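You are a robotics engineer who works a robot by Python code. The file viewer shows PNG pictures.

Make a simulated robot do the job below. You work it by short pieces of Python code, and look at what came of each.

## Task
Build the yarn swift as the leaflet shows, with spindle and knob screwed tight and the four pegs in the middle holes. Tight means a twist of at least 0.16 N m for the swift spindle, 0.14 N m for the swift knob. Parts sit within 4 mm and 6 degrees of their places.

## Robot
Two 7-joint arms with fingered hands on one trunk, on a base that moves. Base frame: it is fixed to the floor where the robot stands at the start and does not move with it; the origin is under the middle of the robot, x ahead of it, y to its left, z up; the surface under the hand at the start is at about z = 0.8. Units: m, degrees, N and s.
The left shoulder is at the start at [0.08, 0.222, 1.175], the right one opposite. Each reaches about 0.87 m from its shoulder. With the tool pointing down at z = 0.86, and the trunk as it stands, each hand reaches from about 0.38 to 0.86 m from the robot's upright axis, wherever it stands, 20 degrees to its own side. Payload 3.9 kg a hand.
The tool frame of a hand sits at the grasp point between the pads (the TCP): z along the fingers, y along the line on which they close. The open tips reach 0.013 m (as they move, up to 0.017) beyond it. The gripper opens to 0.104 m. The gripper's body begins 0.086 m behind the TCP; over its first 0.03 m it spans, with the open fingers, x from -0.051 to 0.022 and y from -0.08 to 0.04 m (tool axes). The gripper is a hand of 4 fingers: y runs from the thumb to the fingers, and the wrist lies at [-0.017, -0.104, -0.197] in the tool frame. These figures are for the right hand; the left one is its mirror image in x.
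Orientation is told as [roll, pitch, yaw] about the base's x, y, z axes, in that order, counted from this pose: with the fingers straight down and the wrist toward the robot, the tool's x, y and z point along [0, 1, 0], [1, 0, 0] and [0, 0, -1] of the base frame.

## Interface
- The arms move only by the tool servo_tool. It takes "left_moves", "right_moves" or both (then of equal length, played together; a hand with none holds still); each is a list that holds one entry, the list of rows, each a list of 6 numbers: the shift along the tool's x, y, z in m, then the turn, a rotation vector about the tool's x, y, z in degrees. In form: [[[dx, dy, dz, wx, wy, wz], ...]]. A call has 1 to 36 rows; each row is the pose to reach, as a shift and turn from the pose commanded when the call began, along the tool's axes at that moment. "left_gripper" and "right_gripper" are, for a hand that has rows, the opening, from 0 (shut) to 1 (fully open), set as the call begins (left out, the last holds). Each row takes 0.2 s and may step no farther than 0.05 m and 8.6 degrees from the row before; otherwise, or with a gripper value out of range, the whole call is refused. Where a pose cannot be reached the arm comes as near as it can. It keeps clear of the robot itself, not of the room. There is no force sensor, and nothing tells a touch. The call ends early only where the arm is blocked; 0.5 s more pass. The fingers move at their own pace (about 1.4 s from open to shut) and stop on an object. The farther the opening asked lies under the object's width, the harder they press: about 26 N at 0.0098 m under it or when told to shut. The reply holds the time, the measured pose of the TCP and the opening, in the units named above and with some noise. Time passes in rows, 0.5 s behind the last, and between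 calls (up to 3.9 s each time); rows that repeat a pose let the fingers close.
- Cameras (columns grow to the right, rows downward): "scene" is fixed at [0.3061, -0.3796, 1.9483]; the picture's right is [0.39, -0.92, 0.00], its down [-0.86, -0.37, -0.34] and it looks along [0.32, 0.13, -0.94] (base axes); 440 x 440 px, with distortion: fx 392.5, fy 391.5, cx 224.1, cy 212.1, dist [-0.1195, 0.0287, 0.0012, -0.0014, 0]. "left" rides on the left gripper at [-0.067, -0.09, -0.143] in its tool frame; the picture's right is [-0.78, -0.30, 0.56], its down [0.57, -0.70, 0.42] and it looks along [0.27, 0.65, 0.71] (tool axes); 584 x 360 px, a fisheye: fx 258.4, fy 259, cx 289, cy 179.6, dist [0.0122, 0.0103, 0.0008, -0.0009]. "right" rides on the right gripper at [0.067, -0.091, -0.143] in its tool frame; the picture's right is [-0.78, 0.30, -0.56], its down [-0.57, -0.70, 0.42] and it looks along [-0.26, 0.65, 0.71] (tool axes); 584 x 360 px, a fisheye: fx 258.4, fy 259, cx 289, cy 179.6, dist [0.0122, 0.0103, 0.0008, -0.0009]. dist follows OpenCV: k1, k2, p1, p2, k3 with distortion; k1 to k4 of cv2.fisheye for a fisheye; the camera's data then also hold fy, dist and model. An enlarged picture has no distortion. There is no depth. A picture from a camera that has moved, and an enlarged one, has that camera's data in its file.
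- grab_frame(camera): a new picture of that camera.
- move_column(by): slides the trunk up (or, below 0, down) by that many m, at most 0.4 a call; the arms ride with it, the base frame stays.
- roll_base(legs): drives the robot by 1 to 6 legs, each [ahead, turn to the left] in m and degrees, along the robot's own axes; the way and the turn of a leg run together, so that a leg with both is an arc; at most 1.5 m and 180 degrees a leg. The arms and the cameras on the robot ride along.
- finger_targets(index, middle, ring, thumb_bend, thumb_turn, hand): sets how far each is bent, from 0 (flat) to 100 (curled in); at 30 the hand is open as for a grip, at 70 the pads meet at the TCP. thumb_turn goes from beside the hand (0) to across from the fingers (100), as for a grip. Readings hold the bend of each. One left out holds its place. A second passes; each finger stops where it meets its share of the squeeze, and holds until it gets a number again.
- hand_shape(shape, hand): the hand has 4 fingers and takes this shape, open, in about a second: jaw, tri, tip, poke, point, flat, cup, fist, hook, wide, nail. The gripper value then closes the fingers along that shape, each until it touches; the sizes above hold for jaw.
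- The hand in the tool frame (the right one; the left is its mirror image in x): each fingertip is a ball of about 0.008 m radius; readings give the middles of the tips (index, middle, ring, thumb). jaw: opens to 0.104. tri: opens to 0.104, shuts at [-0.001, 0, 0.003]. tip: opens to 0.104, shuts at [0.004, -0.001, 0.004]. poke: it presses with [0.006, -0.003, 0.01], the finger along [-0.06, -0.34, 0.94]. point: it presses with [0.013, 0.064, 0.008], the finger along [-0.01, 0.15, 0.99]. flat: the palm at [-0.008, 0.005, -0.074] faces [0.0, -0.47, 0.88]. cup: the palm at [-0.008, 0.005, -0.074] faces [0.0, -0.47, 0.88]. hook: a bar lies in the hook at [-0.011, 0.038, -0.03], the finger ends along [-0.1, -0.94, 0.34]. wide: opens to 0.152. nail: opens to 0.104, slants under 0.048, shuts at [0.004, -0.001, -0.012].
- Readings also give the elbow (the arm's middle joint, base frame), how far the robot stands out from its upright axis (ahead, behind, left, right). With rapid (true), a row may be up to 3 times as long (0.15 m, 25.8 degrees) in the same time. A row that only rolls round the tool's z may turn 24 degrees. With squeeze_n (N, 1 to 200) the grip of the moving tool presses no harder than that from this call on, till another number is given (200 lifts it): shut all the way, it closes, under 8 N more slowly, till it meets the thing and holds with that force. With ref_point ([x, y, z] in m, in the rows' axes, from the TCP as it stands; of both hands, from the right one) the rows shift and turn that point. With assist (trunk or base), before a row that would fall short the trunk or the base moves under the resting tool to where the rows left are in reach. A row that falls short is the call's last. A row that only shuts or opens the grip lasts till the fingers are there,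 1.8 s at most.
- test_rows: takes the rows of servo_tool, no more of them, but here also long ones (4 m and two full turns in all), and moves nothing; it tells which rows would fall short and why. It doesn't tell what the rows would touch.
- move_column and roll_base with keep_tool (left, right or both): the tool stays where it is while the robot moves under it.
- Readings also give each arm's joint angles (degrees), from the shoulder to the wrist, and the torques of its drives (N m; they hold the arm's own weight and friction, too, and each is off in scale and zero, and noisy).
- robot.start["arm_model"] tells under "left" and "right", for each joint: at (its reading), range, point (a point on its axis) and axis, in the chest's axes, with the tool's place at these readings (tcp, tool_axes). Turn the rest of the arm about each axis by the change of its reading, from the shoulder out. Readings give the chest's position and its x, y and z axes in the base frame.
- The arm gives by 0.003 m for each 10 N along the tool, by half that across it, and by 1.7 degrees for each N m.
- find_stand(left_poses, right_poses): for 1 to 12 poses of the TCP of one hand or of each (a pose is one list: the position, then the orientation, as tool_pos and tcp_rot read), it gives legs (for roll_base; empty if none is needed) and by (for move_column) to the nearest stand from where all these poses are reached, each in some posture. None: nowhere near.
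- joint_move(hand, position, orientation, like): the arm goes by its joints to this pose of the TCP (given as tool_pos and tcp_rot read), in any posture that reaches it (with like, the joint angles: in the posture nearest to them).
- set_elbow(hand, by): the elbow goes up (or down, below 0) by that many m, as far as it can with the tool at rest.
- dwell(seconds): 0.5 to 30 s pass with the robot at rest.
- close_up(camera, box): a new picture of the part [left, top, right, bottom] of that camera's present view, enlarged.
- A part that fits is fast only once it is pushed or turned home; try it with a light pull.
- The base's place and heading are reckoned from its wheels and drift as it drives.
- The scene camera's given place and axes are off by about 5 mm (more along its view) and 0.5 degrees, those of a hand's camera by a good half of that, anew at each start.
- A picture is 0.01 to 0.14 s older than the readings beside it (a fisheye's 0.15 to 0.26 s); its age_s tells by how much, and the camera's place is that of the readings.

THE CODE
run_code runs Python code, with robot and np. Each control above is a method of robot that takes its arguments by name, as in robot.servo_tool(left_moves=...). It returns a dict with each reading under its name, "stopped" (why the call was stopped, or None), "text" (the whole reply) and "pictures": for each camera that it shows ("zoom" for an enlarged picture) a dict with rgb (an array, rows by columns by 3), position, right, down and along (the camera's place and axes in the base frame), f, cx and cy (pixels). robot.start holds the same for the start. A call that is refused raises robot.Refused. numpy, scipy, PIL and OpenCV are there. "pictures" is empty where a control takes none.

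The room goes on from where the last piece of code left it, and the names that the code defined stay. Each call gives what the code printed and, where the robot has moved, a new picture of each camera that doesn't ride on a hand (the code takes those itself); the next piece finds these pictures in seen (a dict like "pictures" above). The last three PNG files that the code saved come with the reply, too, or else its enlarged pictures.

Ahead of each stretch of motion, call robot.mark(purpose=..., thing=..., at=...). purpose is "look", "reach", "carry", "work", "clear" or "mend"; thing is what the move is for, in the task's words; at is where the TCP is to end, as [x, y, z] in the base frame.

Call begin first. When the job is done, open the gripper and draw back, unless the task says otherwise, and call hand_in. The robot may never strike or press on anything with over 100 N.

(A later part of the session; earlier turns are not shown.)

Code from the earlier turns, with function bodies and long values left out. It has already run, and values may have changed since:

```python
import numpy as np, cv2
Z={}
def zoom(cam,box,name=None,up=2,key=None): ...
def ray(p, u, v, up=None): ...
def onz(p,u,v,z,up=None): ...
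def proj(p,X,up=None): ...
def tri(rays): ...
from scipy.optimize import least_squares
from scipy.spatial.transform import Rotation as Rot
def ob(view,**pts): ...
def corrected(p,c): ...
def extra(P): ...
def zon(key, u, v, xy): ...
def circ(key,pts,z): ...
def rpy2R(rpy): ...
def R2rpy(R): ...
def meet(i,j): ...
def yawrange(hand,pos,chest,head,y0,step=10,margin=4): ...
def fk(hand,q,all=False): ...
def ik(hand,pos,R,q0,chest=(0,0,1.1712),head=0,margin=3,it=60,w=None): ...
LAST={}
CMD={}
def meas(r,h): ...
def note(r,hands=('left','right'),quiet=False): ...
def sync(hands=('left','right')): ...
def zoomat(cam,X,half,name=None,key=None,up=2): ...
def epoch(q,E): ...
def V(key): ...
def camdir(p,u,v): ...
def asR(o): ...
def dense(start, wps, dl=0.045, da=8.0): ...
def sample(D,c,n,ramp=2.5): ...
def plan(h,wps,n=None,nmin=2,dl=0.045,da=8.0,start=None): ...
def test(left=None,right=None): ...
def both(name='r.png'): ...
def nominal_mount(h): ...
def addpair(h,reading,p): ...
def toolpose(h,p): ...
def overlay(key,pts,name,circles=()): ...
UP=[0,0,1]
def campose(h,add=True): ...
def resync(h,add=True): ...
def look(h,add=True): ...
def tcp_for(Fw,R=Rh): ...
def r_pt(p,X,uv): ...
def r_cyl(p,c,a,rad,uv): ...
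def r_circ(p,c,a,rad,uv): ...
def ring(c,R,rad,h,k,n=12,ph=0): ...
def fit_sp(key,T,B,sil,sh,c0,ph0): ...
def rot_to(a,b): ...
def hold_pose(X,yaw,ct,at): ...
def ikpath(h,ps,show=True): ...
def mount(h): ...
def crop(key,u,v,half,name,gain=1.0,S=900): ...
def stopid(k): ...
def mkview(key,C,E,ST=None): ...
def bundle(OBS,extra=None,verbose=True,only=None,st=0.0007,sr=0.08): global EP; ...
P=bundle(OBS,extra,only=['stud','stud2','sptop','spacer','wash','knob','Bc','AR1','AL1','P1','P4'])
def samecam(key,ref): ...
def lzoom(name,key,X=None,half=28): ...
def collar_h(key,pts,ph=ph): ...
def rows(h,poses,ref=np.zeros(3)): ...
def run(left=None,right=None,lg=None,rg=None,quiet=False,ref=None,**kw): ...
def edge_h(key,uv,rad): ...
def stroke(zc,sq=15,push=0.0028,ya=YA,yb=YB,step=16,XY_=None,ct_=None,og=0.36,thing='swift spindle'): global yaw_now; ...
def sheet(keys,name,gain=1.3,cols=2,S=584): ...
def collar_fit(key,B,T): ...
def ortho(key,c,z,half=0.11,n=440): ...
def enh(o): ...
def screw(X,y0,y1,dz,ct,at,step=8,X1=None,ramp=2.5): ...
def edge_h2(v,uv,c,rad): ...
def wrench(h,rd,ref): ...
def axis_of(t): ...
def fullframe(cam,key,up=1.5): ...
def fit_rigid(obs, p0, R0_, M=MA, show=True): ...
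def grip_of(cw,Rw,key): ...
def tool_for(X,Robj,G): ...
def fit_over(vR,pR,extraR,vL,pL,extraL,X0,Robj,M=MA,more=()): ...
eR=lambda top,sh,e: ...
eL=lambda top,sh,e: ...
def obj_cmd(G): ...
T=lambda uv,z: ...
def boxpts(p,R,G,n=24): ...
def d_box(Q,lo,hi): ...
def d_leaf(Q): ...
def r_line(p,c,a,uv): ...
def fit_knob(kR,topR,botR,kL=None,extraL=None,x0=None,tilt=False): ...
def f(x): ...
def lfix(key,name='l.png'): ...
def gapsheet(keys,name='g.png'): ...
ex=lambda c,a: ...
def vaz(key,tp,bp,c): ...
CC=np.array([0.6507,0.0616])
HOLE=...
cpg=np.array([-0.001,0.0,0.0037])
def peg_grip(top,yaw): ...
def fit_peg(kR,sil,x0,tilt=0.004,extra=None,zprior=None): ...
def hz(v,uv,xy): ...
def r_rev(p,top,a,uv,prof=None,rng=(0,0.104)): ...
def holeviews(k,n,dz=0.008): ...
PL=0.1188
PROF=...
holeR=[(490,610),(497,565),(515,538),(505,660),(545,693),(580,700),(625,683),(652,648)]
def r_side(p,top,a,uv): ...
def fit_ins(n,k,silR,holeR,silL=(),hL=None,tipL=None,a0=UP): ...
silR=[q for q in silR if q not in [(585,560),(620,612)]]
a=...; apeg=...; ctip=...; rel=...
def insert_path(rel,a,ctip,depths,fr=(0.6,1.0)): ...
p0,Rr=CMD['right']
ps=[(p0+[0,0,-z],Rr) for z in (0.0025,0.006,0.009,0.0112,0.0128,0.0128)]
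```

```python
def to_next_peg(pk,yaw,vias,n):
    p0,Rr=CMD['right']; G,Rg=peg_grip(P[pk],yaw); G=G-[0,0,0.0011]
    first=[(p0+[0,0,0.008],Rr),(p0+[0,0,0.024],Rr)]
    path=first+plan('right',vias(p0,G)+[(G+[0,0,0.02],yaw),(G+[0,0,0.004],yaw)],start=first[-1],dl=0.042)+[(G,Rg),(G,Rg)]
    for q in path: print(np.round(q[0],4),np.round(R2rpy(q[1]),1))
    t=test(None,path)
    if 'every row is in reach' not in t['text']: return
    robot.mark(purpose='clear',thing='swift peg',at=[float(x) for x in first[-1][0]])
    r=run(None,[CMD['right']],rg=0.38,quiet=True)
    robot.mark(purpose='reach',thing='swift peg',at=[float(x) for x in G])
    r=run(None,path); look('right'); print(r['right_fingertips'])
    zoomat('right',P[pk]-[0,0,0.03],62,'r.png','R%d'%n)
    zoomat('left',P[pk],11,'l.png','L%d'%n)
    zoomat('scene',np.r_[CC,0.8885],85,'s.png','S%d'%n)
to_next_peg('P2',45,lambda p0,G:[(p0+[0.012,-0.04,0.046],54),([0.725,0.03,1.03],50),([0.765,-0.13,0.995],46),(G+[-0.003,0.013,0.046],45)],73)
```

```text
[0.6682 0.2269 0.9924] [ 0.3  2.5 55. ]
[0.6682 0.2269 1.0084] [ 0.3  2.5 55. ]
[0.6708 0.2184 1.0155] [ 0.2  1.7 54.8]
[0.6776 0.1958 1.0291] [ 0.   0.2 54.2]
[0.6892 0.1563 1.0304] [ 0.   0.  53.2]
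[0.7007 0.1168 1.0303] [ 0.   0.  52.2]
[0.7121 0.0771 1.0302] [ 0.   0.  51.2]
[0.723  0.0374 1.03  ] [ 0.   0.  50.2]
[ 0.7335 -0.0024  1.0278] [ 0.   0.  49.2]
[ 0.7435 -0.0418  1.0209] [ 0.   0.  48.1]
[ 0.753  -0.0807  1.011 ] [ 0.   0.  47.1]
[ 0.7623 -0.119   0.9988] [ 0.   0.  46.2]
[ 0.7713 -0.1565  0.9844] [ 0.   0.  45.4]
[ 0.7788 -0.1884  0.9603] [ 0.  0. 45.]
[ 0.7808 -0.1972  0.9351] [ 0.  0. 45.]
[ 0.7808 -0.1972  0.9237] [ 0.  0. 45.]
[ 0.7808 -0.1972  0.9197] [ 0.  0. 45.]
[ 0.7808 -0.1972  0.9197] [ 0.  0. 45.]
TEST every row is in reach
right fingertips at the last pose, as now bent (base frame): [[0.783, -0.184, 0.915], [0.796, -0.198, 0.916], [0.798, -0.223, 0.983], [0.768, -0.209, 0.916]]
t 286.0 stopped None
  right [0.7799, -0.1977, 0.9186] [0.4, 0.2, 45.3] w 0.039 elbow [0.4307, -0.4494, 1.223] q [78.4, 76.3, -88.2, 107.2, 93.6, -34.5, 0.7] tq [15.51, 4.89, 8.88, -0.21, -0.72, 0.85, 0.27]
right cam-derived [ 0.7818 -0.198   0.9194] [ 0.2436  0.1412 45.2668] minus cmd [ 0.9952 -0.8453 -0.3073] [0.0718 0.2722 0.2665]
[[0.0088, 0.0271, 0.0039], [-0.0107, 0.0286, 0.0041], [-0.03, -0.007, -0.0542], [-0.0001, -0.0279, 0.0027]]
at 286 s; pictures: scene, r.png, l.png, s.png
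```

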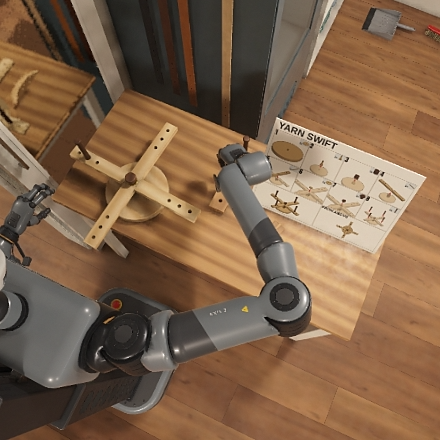

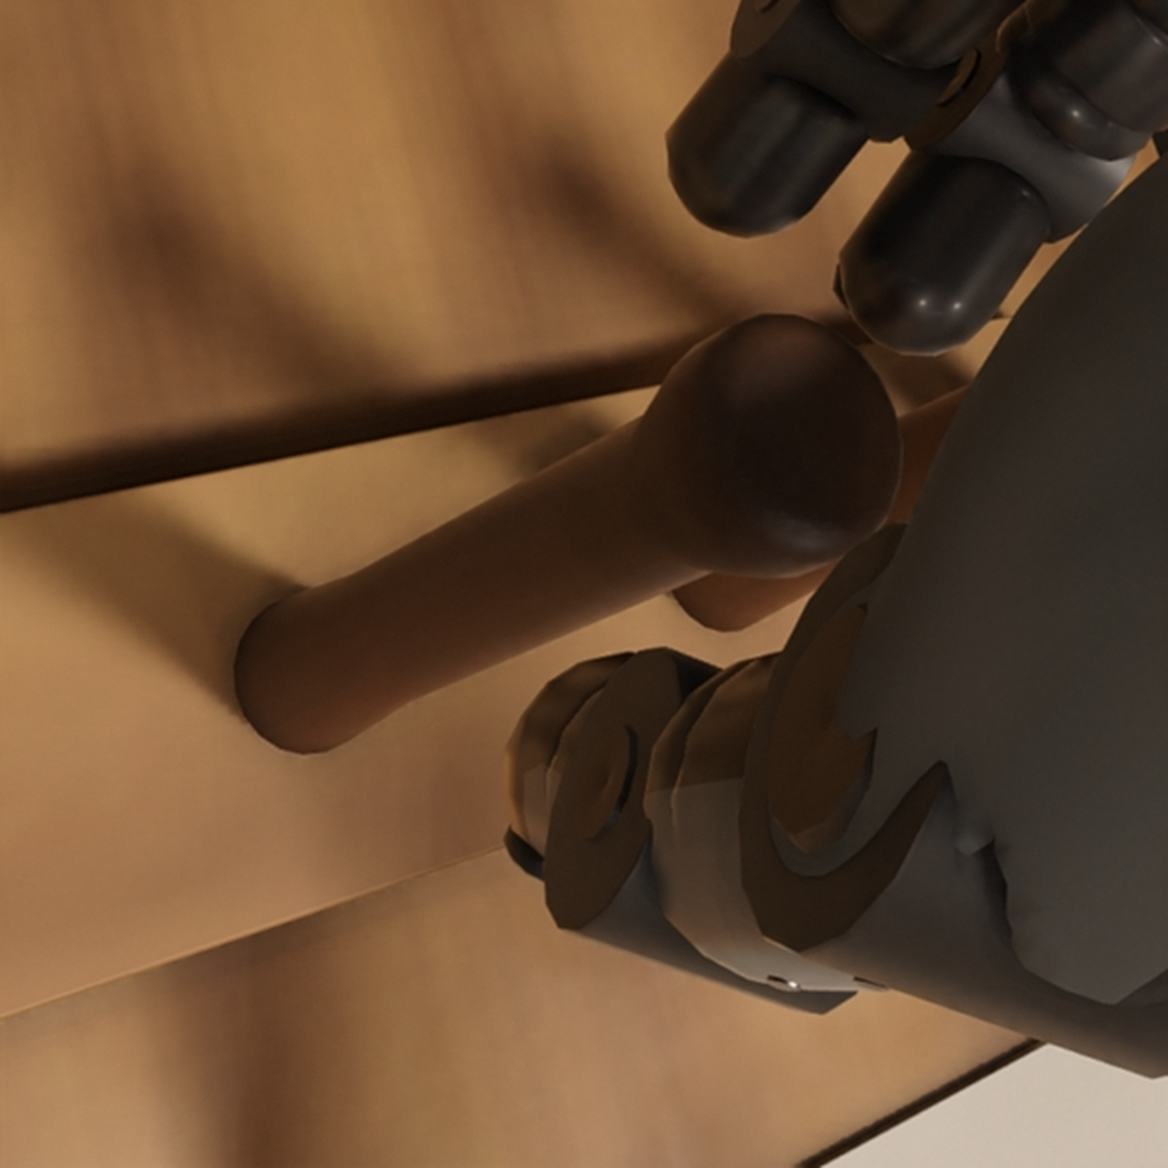

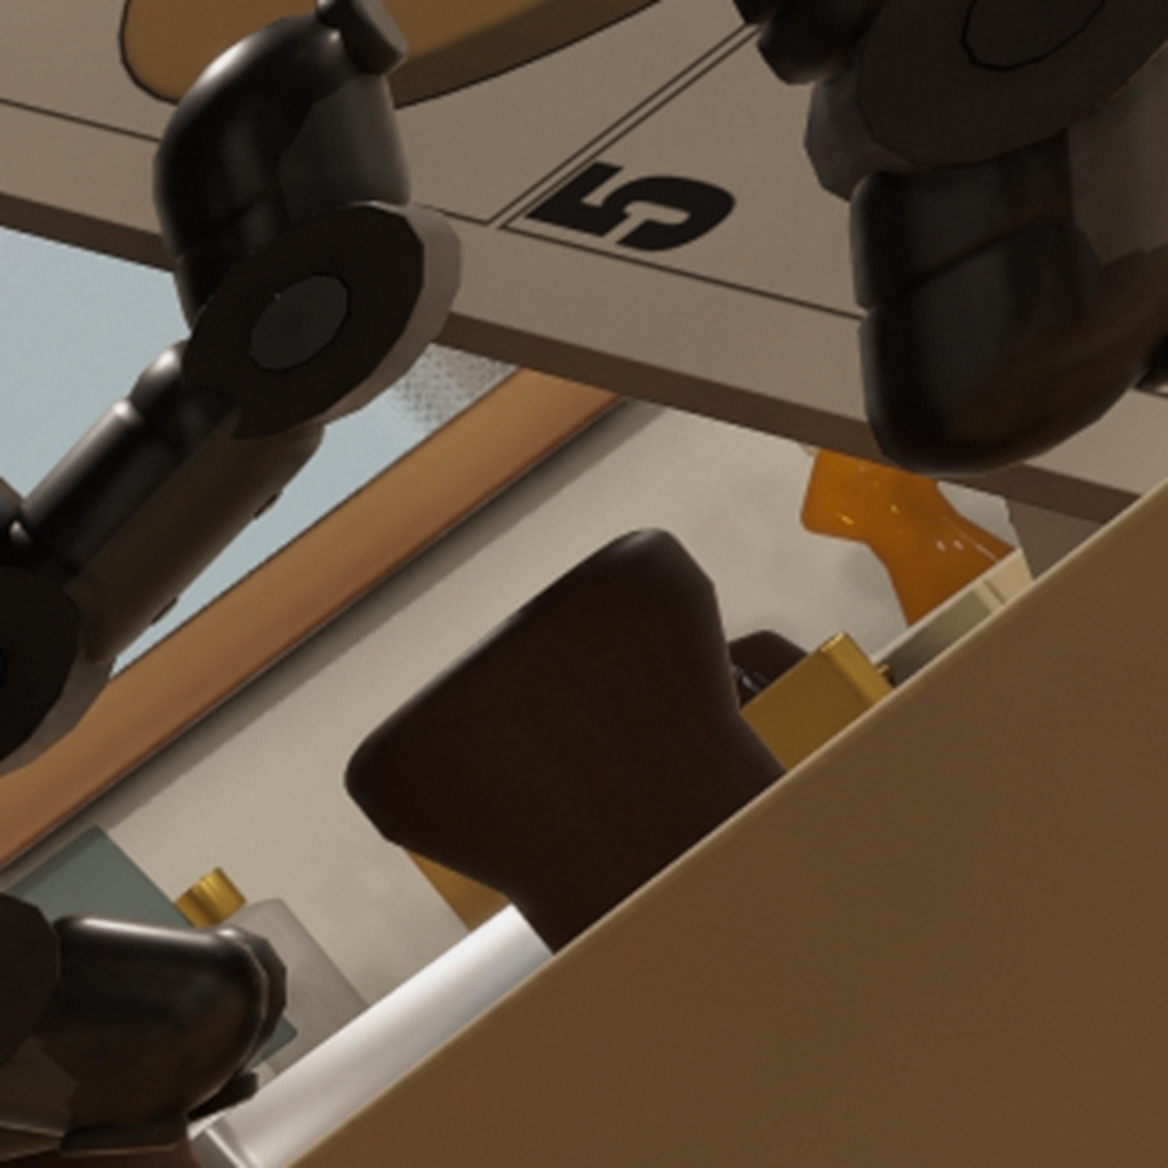

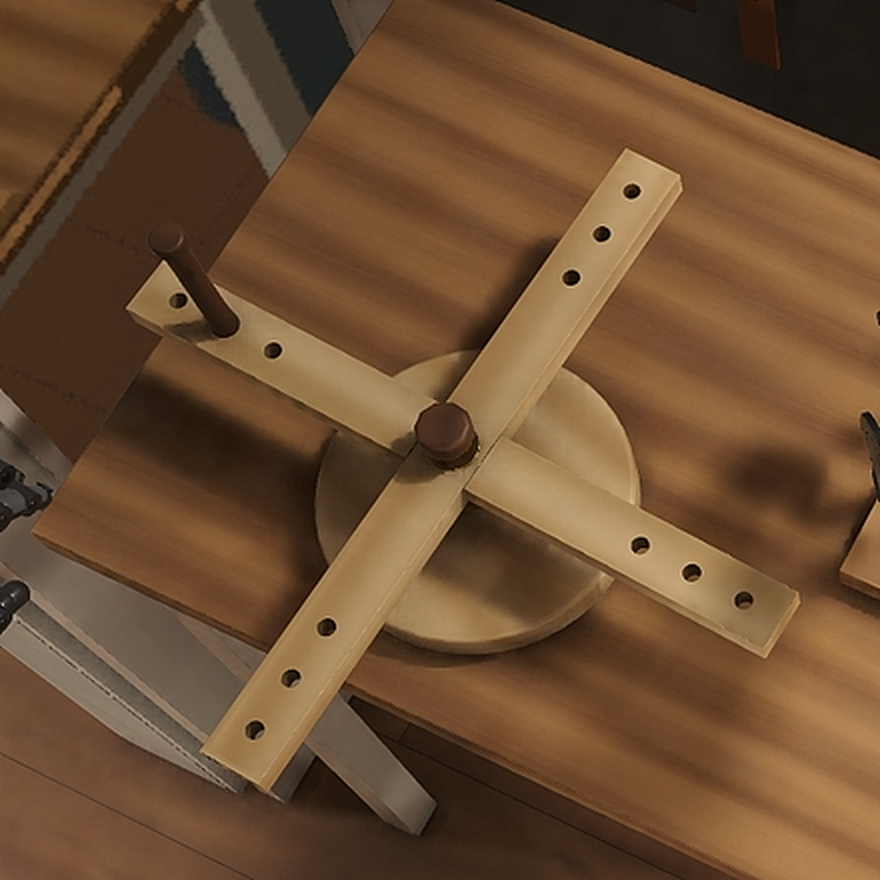

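```python
def r_rev(p,top,a,uv,prof=None,rng=(0,0.103)):
    prof=PROF if prof is None else prof
    o,d=ray(p,*uv); s=np.unique(np.r_[np.arange(rng[0],rng[1],0.0005),prof[(prof[:,0]>=rng[0])&(prof[:,0]<=rng[1]),0]]); r=np.interp(s,prof[:,0],prof[:,1])
    C=top-np.outer(s,a); X=o+np.outer((C-o)@a/(d@a),d); e=X-C; L=np.linalg.norm(e,axis=1); i=np.argmin(L-r)
    t=np.cross(a,e[i]/L[i]); n=np.cross(t,d); n/=np.linalg.norm(n)
    return [(L[i]-r[i])*abs(n@e[i]/L[i])*1000]
sil=[(310,586),(265,608),(238,650),(237,700),(260,735),(305,754),(340,745),(370,566),(500,493),(635,420),(415,700),(550,640),(690,577),(665,378),(705,338),(770,313),(820,322),(870,365),(900,440),(897,500),(870,540),(820,568),(775,577)]
_=fit_peg('R73',sil,P['P2'],zprior=(0.9238,0.0007))
vL=V('L73')
for q in [(500,622),(345,778),(715,585),(240,930),(255,950),(880,450)]: print(q,hz(vL,q,P['P2'][:2]))
vS=V('S73')
for k,q in (('F',(601,234)),('N',(290.5,678)),('R',(692,572.5))):
    X=onz(vS,*q,0.8885); print(k,X,(X-HOLE[k])*1000); HOLE[k]=X
ch=np.array([0.169,0,LAST['chest position'][2]])
for y in (60,80,100,120,135):
    for q0 in ([50,20,-45,110,60,-85,0],[80,30,-70,120,80,-60,0],[110,35,-90,125,110,-40,0]):
        q,e=ik('right',HOLE['N']+[0,0,0.125],asR(y),q0,ch); print(y,np.round(q),round(e,1),np.round(fk('right',q,True)[2][3]+ch,3))
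```

```text
res [ 1.8  0.  -0.8  0.5 -0.1  0.1 -0.1 -0.9  0.3 -0.2  0.8 -0.3 -1.7  1.2
  0.9  0.3  0.1 -0.3 -0.3  1.4  1.3  1.1  0.2 -0.4  0.1  0.   0.   0.
  3.1]
top [ 0.782  -0.1981  0.926 ] tilt [-0.0995  0.0278] in tool [-0.0002  0.0001 -0.0066] [ 0.0058 -0.0033 -1.    ] sd [0.5495 0.1078 0.6345 3.0628 1.2025]
(500, 622) (np.float64(0.9252), np.float64(0.0018))
(345, 778) (np.float64(0.923), np.float64(0.013))
(715, 585) (np.float64(0.9164), np.float64(-0.0074))
(240, 930) (np.float64(0.9183), np.float64(0.0225))
(255, 950) (np.float64(0.9161), np.float64(0.0225))
(880, 450) (np.float64(0.9168), np.float64(-0.0174))
F [0.8148 0.0452 0.8885] [-0.3929 -0.885   0.    ]
N [0.4855 0.0787 0.8885] [0.1877 1.0783 0.    ]
R [ 0.6336 -0.1033  0.8885] [-1.0729  0.1321  0.    ]
60 [  31.    7.  -49.  141.   29. -112.   24.] 13.2 [ 0.412 -0.218  0.933]
60 [  31.    7.  -49.  141.   29. -112.   24.] 13.2 [ 0.412 -0.218  0.933]
60 [ 155.   43. -138.  141.   -1.   -6.  145.] 0.0 [ 0.379 -0.246  1.465]
80 [  29.    5.  -42.  141.   42. -112.    6.] 2.1 [ 0.402 -0.214  0.926]
80 [  29.    5.  -42.  141.   42. -112.    6.] 2.1 [ 0.402 -0.214  0.926]
80 [ 157.   41. -121.  141.  153.   -1.  -10.] 0.0 [ 0.368 -0.228  1.472]
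100 [ 43.  25. -40. 138.  72. -94.  -2.] 0.0 [ 0.468 -0.296  0.996]
100 [ 72.  51. -60. 140.  90. -60.   3.] 0.0 [ 0.505 -0.371  1.165]
100 [109.  59. -90. 141. 107. -33.  -2.] 0.0 [ 0.482 -0.354  1.321]
120 [ 47.  23. -39. 131.  87. -96. -20.] 0.0 [ 0.483 -0.285  1.01 ]
120 [ 74.  47. -58. 132. 106. -66. -23.] 0.0 [ 0.516 -0.351  1.164]
120 [ 99.  54. -79. 132. 123. -47. -32.] 0.0 [ 0.505 -0.345  1.28 ]
135 [  51.   21.  -39.  125.   95. -100.  -33.] 0.0 [ 0.494 -0.271  1.021]
135 [ 75.  42. -57. 126. 114. -73. -39.] 0.0 [ 0.526 -0.329  1.16 ]
135 [ 95.  49. -74. 125. 129. -58. -48.] 0.0 [ 0.52  -0.328  1.257]
at 286 s; pictures: none, as the robot has not moved
```

```python
CT0=np.array([-0.0015,0.0035,0.115]); AP0=np.array([0.002,-0.033,-1.]); AP0/=np.linalg.norm(AP0)
def take_and_carry(dtool,hk,yaw,vias,n):
    p0,Rr=CMD['right']; p1=p0+Rr@np.array(dtool)
    pe,Re=hold_pose(HOLE[hk]+[0.0008,0.0003,0.0065],yaw,CT0,AP0)
    first=[(p1+[0,0,z],Rr) for z in (0.002,0.007,0.014,0.024)]
    path=first+plan('right',vias(p1,pe,Re)+[(pe+[0,0,0.008],Re)],start=first[-1],dl=0.04)+[(pe+[0,0,0.001],Re),(pe,Re),(pe,Re)]
    for q in path: print(np.round(q[0],4),np.round(R2rpy(q[1]),1))
    t=test(None,path)
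    if 'every row is in reach' not in t['text']: return
    robot.mark(purpose='reach',thing='swift peg',at=[float(x) for x in p1])
    if np.linalg.norm(dtool)>0: run(None,[(p1,Rr)],rg=0,squeeze_n=10,quiet=True)
    r=run(None,[(p1,Rr)],rg=0,squeeze_n=10); print(r['right_fingertips'])
    if not 0.009<r['right_grip_width']<0.018: print('check the grip'); zoomat('right',p1-[0,0,0.03],62,'r.png','R%d'%n); return
    robot.mark(purpose='carry',thing='swift peg',at=[float(x) for x in pe])
    r=run(None,path); look('right'); print(r['right_fingertips'])
    holeviews(hk,n)
take_and_carry([0,0,-0.0015],'N',115,lambda p1,pe,Re:[(p1+[-0.006,0.006,0.06],48),([0.735,-0.16,1.022],58),([0.64,-0.07,1.04],80),([0.54,0.025,1.04],103),(pe+[0.012,-0.012,0.022],113)],74)
```

```text
[ 0.7808 -0.1972  0.9232] [ 0.  0. 45.]
[ 0.7808 -0.1972  0.9282] [ 0.  0. 45.]
[ 0.7808 -0.1972  0.9352] [ 0.  0. 45.]
[ 0.7808 -0.1972  0.9452] [ 0.  0. 45.]
[ 0.7802 -0.1965  0.9558] [ 0.   0.  45.6]
[ 0.7751 -0.1915  0.9802] [ 0.   0.  47.9]
[ 0.7552 -0.176   1.0087] [ 0.   0.  53.2]
[ 0.7282 -0.1541  1.0245] [ 0.   0.  59.7]
[ 0.7005 -0.1286  1.0324] [ 0.   0.  66.1]
[ 0.6731 -0.102   1.0376] [ 0.   0.  72.4]
[ 0.6456 -0.0753  1.0399] [ 0.   0.  78.7]
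[ 0.6177 -0.0488  1.04  ] [ 0.   0.  85.1]
[ 0.5897 -0.0224  1.04  ] [ 0.   0.  91.6]
[0.5618 0.0041 1.04  ] [ 0.  0. 98.]
[0.534  0.0308 1.0398] [  0.    0.  104.4]
[0.5066 0.0573 1.0354] [  0.   0. 111.]
[0.49   0.0737 1.026 ] [  0.    0.7 114.3]
[0.485  0.0787 1.0181] [  0.1   1.9 115. ]
[0.485  0.0787 1.0111] [  0.1   1.9 115. ]
[0.485  0.0787 1.0101] [  0.1   1.9 115. ]
[0.485  0.0787 1.0101] [  0.1   1.9 115. ]
TEST every row is in reach
right fingertips at the last pose, as now bent (base frame): [[0.465, 0.098, 1.005], [0.483, 0.107, 1.005], [0.514, 0.086, 1.064], [0.496, 0.052, 1.008]]
t 287.5 stopped None
  right [0.7809, -0.1971, 0.9193] [0.4, 0.2, 45.2] w 0.0109 elbow [0.4307, -0.4494, 1.223] q [78.5, 76.4, -88.1, 107.3, 93.7, -34.6, 0.8] tq [15.71, 4.68, 9.36, -0.55, -0.65, 0.8, 0.23]
[[0.0082, 0.0126, 0.005], [-0.0114, 0.0142, 0.0037], [-0.0296, -0.0073, -0.0547], [0.0006, -0.0159, 0.0026]]
t 291.9 stopped None
  right [0.4846, 0.0795, 1.0094] [0.2, 1.5, 114.9] w 0.0103 elbow [0.5075, -0.3514, 1.2575] q [93.5, 53.4, -75.2, 134.1, 113.2, -49.2, -20.6] tq [12.94, 3.01, 8.02, -1.08, -0.56, 0.78, 0.23]
right cam-derived [0.4845 0.0781 1.011 ] [  0.0963   1.6087 114.9611] minus cmd [-0.5021 -0.6501  0.9337] [ 0.2628  0.1023 -0.0402]
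[[0.0081, 0.0116, 0.0046], [-0.0111, 0.0128, 0.0031], [-0.0298, -0.0041, -0.0637], [0.0006, -0.0159, 0.0026]]
at 292 s; pictures: scene, r.png, l.png, s.png
```

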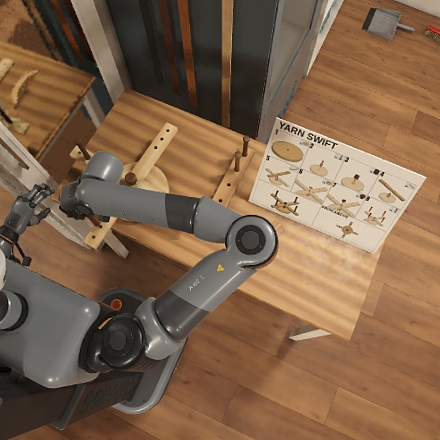

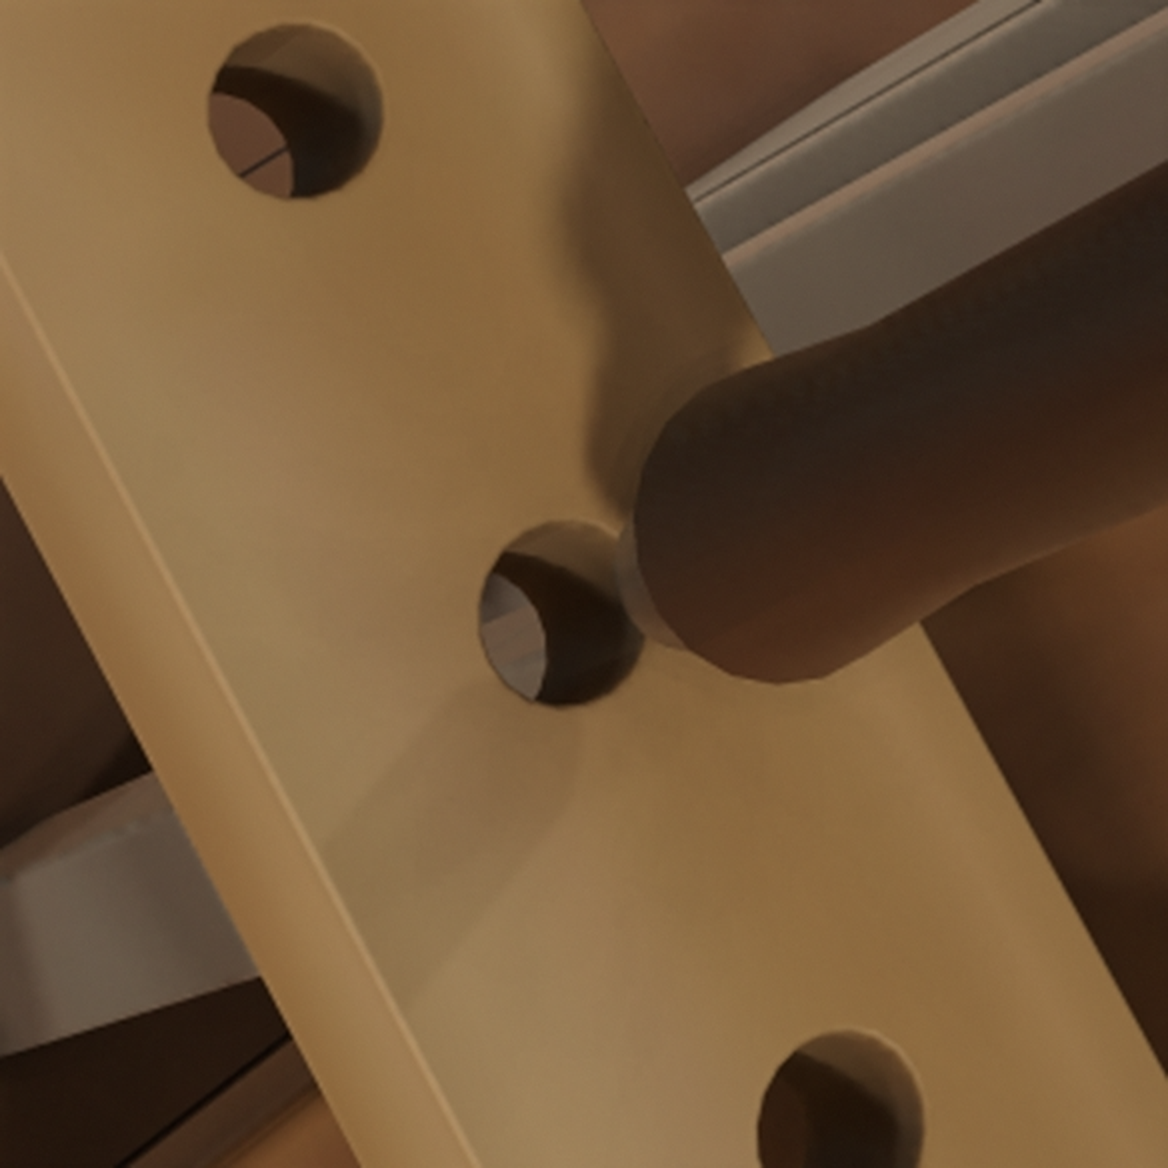

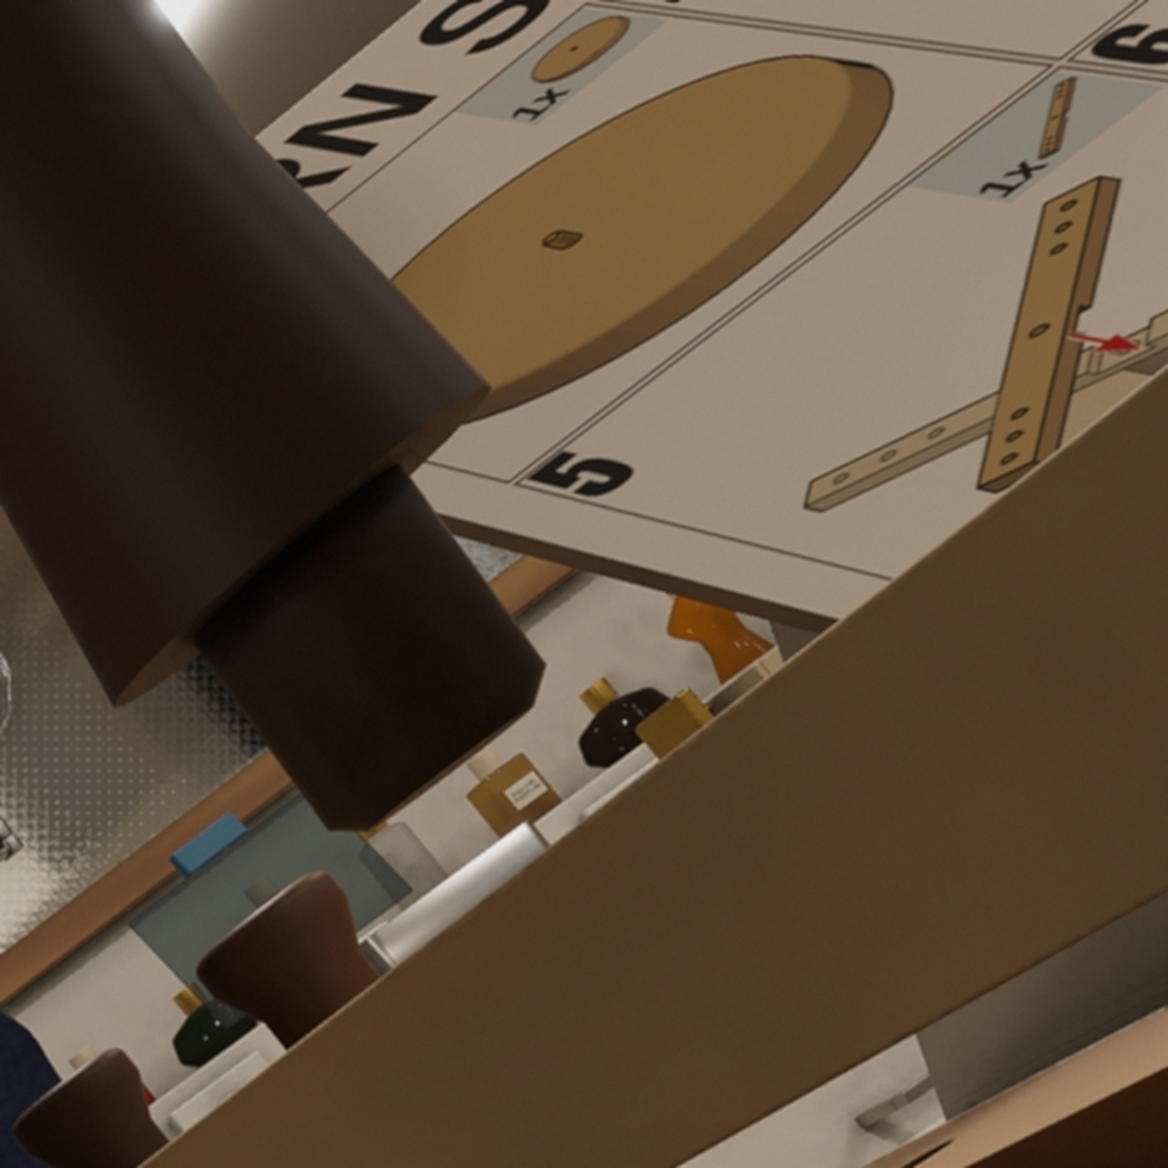

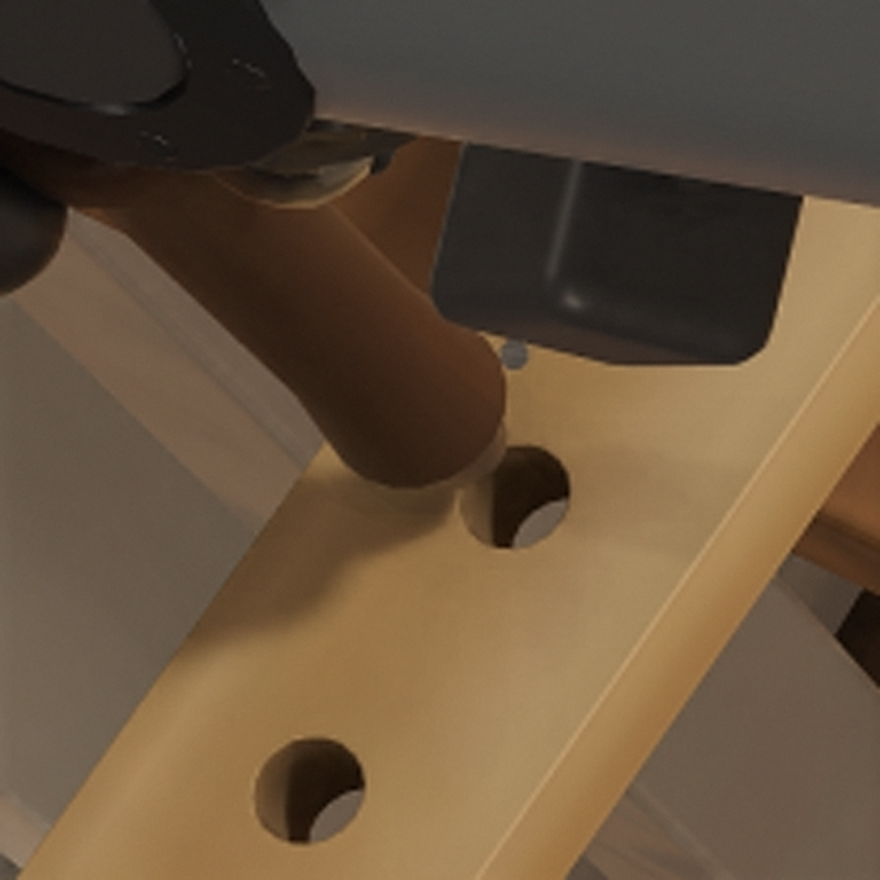

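```python
vL=V('L74'); xy=HOLE['N'][:2]
zt=hz(vL,(450,767),xy+[0,0.004]); za=hz(vL,(600,810),xy+[-0.018,0.02]); print(zt,za,[hz(vL,q,xy+[-0.018,0.02]) for q in [(145,1165),(660,762),(1168,367)]])
silR=[(622,538),(616,575),(630,615),(655,640),(682,648),(715,383),(675,415),(645,460),(700,657),(735,678),(780,685),(825,677),(868,325),(1020,242),(1160,166),(975,585),(1070,547),(1160,510)]
holeR=[(478,615),(490,570),(520,535),(565,520),(605,530),(490,665),(520,697),(565,710),(610,693),(640,655)]
rel,a,ctip,apeg=fit_ins(74,'N',silR,holeR,silL=[(200,655),(320,818),(412,480),(540,655),(258,143),(480,378),(5,510),(110,690)],hL=(zt[0]-za[0],0.0003),tipL=(450,767))
print('top in tool',ctip+PL*apeg)
vS=V('S74'); print('S hole',circ('S74',[(515,445),(570,490),(550,535),(510,549),(462,505)],0.8885))
overlay('S74',[],'o.png',circles=[(np.r_[circ('S74',[(515,445),(570,490),(550,535),(510,549),(462,505)],0.8885)[0],0.8885]+rel+a*s,a,r_) for s,r_ in ((0.0012,0.00485),(0.0158,0.00885),(0.036,0.00735),(0.1,0.0073))])
```

```text
(np.float64(0.8977), np.float64(0.0032)) (np.float64(0.8898), np.float64(0.0007)) [(np.float64(0.889), np.float64(0.0208)), (np.float64(0.8899), np.float64(-0.0016)), (np.float64(0.8904), np.float64(-0.0182))]
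res [-0.7 -0.2 -0.4 -0.1 -0.6  0.3  0.2  0.8 -0.1  0.8  0.6  0.6  1.3  1.1
  0.8  0.4  1.   1.2 -0.2 -0.4 -0.1  0.1 -0.  -0.1 -0.   0.4 -0.2 -0.8
  1.1  0.4  0.5  0.9 -0.5 -0.3  0.7 -0.5  0.6  0.7 -0.1  0.1  0.9  0.6
 -0.5 -0.5  0.4]
tip [0.4891 0.082  0.8965] tilt [-1.5556 -1.4253] [0.1548 0.3249] hole [0.4875 0.0775] rel [1.6251 4.4111] sd [0.1226 0.1764] dl [0.251  1.8411 1.2884] in tool [-0.0059  0.0048  0.1144] [ 0.0368 -0.0391 -0.9986]
top in tool [-0.0016  0.0001 -0.0042]
S hole (array([0.4854, 0.0779]), np.float64(0.005458068620929965), np.float64(6.981214078523602e-05))
at 292 s; pictures: o.png
```

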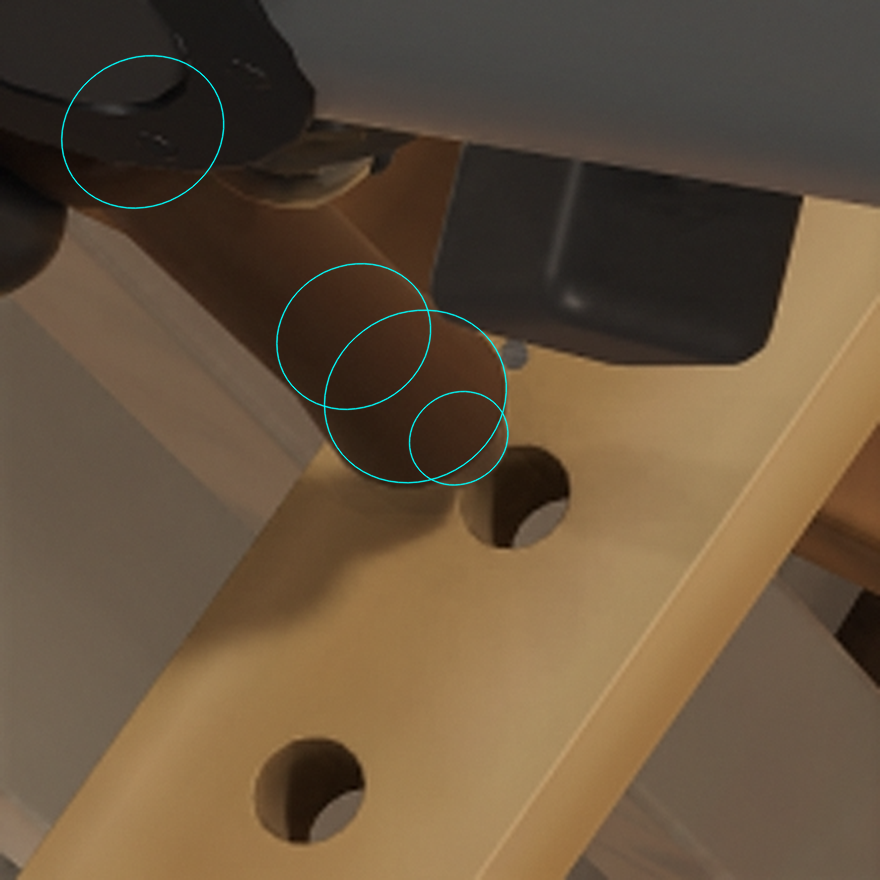

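```python
ps=insert_path(rel+[-0.0001,0,0],a,ctip,[0.007,0.0055,0.0035,0.001,-0.002,-0.0045,-0.005],fr=(0.45,0.9,1.0))
robot.mark(purpose='carry',thing='swift peg',at=[float(x) for x in ps[-1][0]])
r=run(None,ps,ref=ctip); look('right')
zoomat('right',HOLE['N']+[0,0,0.008],22,'r.png','R75'); zoomat('left',HOLE['N']+[0,0,0.016],24,'l.png','L75')
```

```text
t 293.4 stopped None
  right [0.4862, 0.0759, 0.9972] [2.0, 2.4, 115.0] w 0.0103 elbow [0.5108, -0.3465, 1.2594] q [93.0, 52.1, -77.1, 132.8, 113.1, -49.6, -21.2] tq [13.1, 3.02, 7.96, -1.11, -0.54, 0.67, 0.18]
right cam-derived [0.4841 0.0754 0.9979] [  2.0093   2.4726 114.8963] minus cmd [-2.5649 -1.8261  0.7692] [ 0.0954 -0.0861 -0.1779]
at 293 s; pictures: scene, r.png, l.png
```

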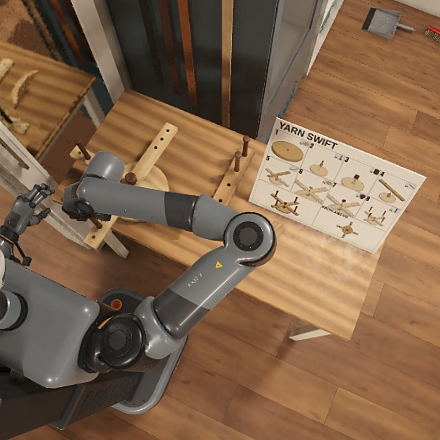

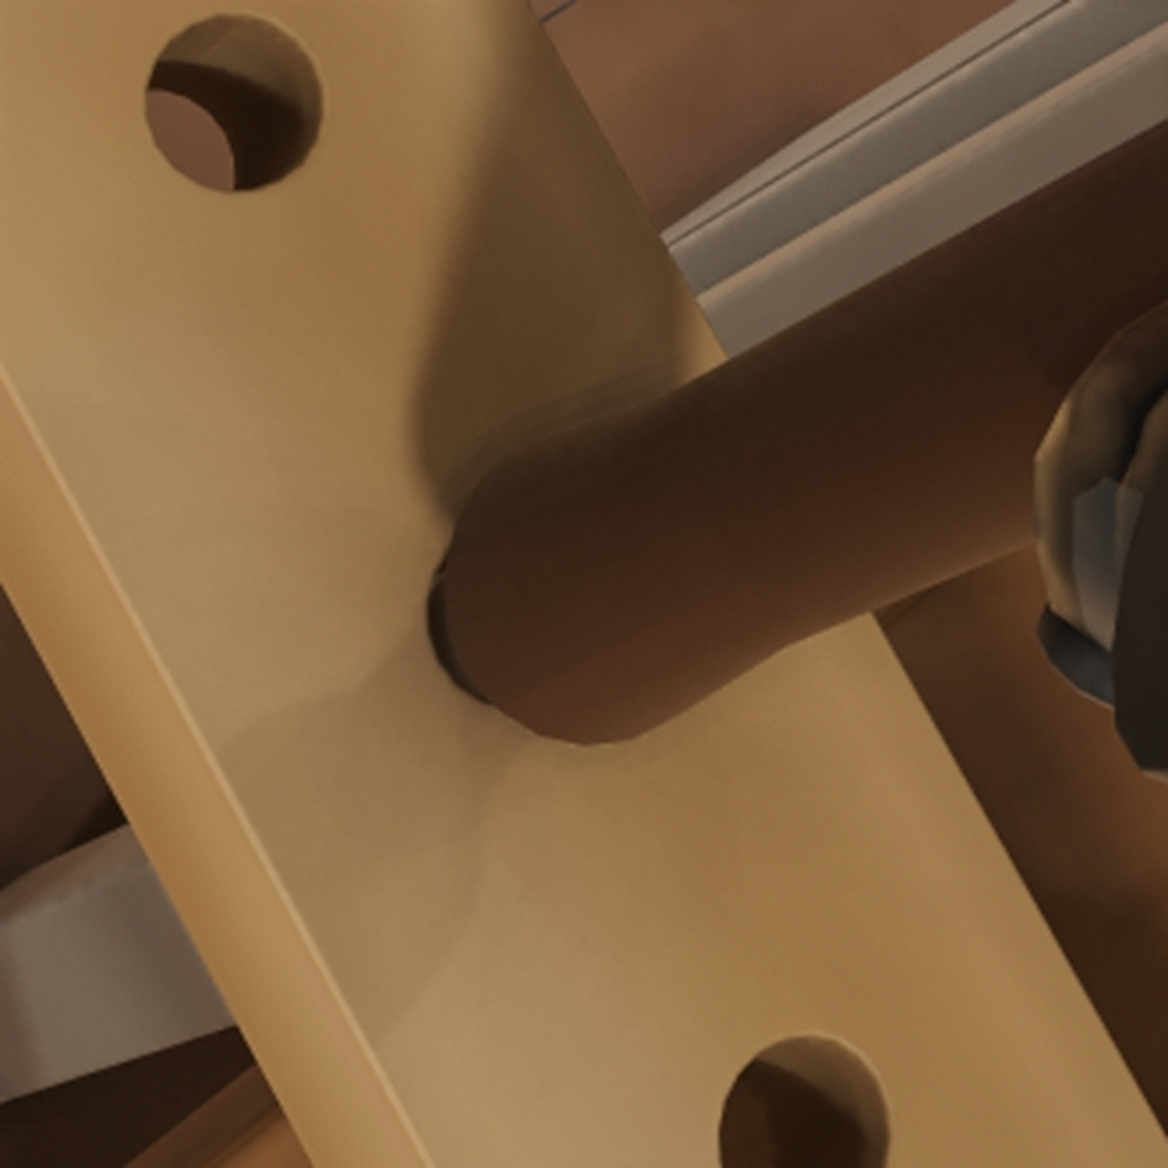

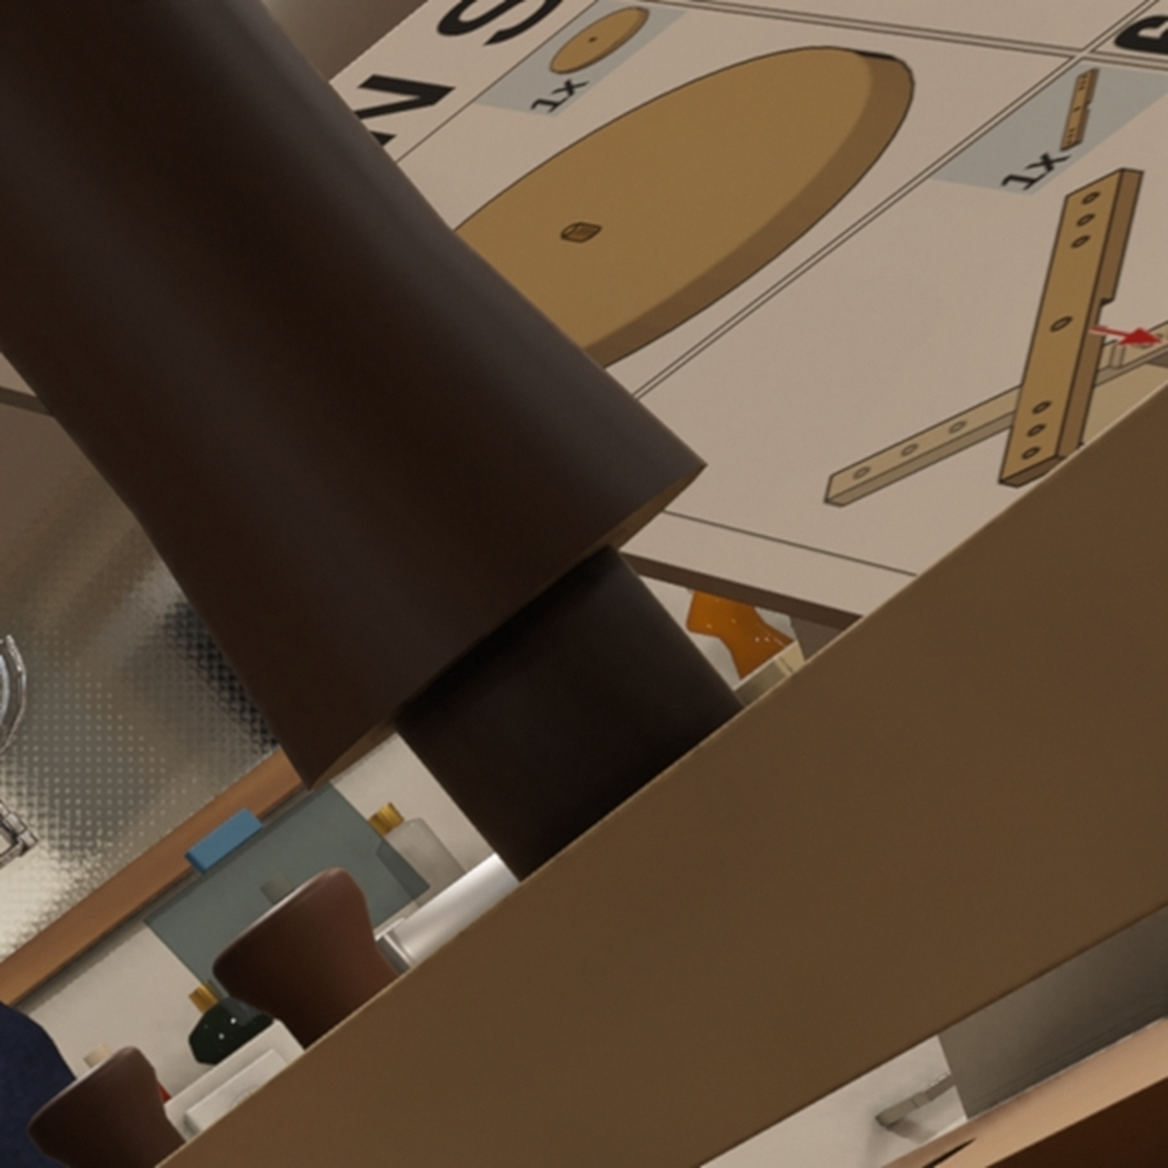

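```python
p0,Rr=CMD['right']
ps=[(p0+[0,0,-z],Rr) for z in (0.0025,0.006,0.009,0.0113,0.013,0.013)]
robot.mark(purpose='work',thing='swift peg',at=[float(x) for x in ps[-1][0]])
r=run(None,ps); look('right')
zoomat('left',HOLE['N']+[0,0,0.016],24,'l.png','L76')
```

```text
t 294.7 stopped None
  right [0.4868, 0.0758, 0.9851] [2.0, 2.4, 114.9] w 0.0103 elbow [0.5146, -0.345, 1.25] q [92.0, 51.5, -78.7, 132.8, 110.9, -48.6, -21.1] tq [13.11, 2.69, 7.81, -0.53, -0.55, 0.72, 0.22]
right cam-derived [0.4846 0.076  0.9842] [  2.0054   2.3633 114.9418] minus cmd [-2.0574 -1.1477  0.0352] [ 0.1962 -0.0434 -0.1324]
at 295 s; pictures: scene, l.png
```

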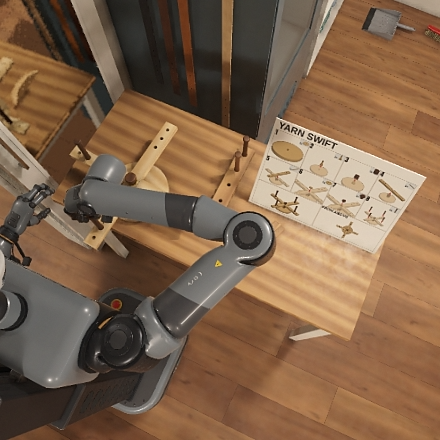

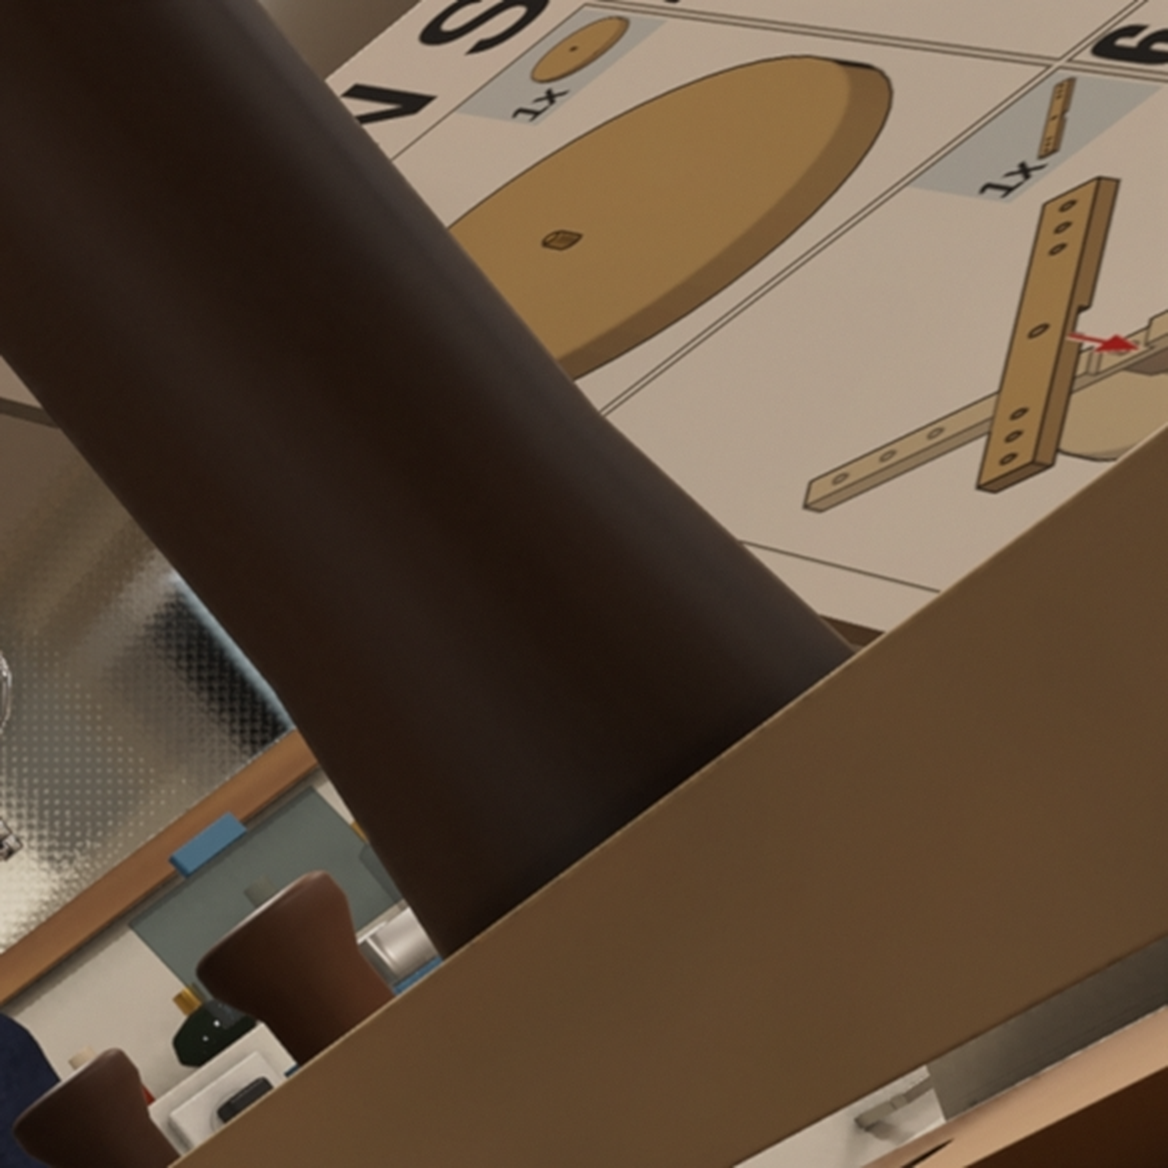

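```python
def peg_grip(top,yaw): 
    R=asR(yaw); return np.r_[top[:2],0.9168]-R@cpg+[0.0005,0.0002,0.0012],R
to_next_peg('P3',38,lambda p0,G:[(p0+[0.012,-0.010,0.046],112),([0.60,-0.015,1.035],88),([0.72,-0.11,1.015],60),([0.80,-0.172,0.985],44),(G+[-0.01,0.007,0.044],39)],77)
```

```text
[0.4866 0.0772 0.9922] [  2.1   2.5 115.1]
[0.4866 0.0772 1.0082] [  2.1   2.5 115.1]
[0.4899 0.0745 1.0181] [  1.1   1.3 114.2]
[0.5054 0.0616 1.0313] [  0.    0.  110.3]
[0.5358 0.0368 1.0336] [  0.    0.  103.1]
[0.5662 0.0122 1.0346] [ 0.   0.  95.9]
[ 0.5967 -0.0124  1.035 ] [ 0.   0.  88.8]
[ 0.6273 -0.0368  1.0334] [ 0.   0.  81.5]
[ 0.6578 -0.061   1.0289] [ 0.   0.  74.2]
[ 0.6882 -0.085   1.0226] [ 0.   0.  67.1]
[ 0.7185 -0.1088  1.0154] [ 0.   0.  60.3]
[ 0.7485 -0.1325  1.0067] [ 0.  0. 54.]
[ 0.778  -0.1556  0.9954] [ 0.   0.  48.1]
[ 0.8074 -0.1772  0.9812] [ 0.   0.  42.7]
[ 0.8339 -0.1952  0.9595] [ 0.   0.  38.6]
[ 0.8405 -0.1999  0.9354] [ 0.  0. 38.]
[ 0.8405 -0.1999  0.9246] [ 0.  0. 38.]
[ 0.8405 -0.1999  0.9206] [ 0.  0. 38.]
[ 0.8405 -0.1999  0.9206] [ 0.  0. 38.]
TEST every row is in reach
right fingertips at the last pose, as now bent (base frame): [[0.845, -0.187, 0.915], [0.857, -0.201, 0.917], [0.855, -0.227, 0.984], [0.827, -0.211, 0.917]]
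t 300.3 stopped None
  right [0.8407, -0.2016, 0.9204] [0.2, -0.1, 38.4] w 0.0391 elbow [0.4633, -0.426, 1.215] q [79.2, 67.4, -88.2, 93.6, 93.3, -35.3, 4.2] tq [17.95, 5.45, 9.19, -0.52, -0.78, 0.88, 0.22]
right cam-derived [ 0.8403 -0.2005  0.9211] [ 0.2215 -0.1308 38.2698] minus cmd [-0.217  -0.6424  0.4502] [0.255  0.0339 0.27  ]
[[0.0095, 0.028, 0.0043], [-0.0103, 0.0262, 0.004], [-0.0298, -0.0065, -0.0543], [0.0003, -0.0292, 0.0031]]
at 300 s; pictures: scene, r.png, l.png, s.png
```

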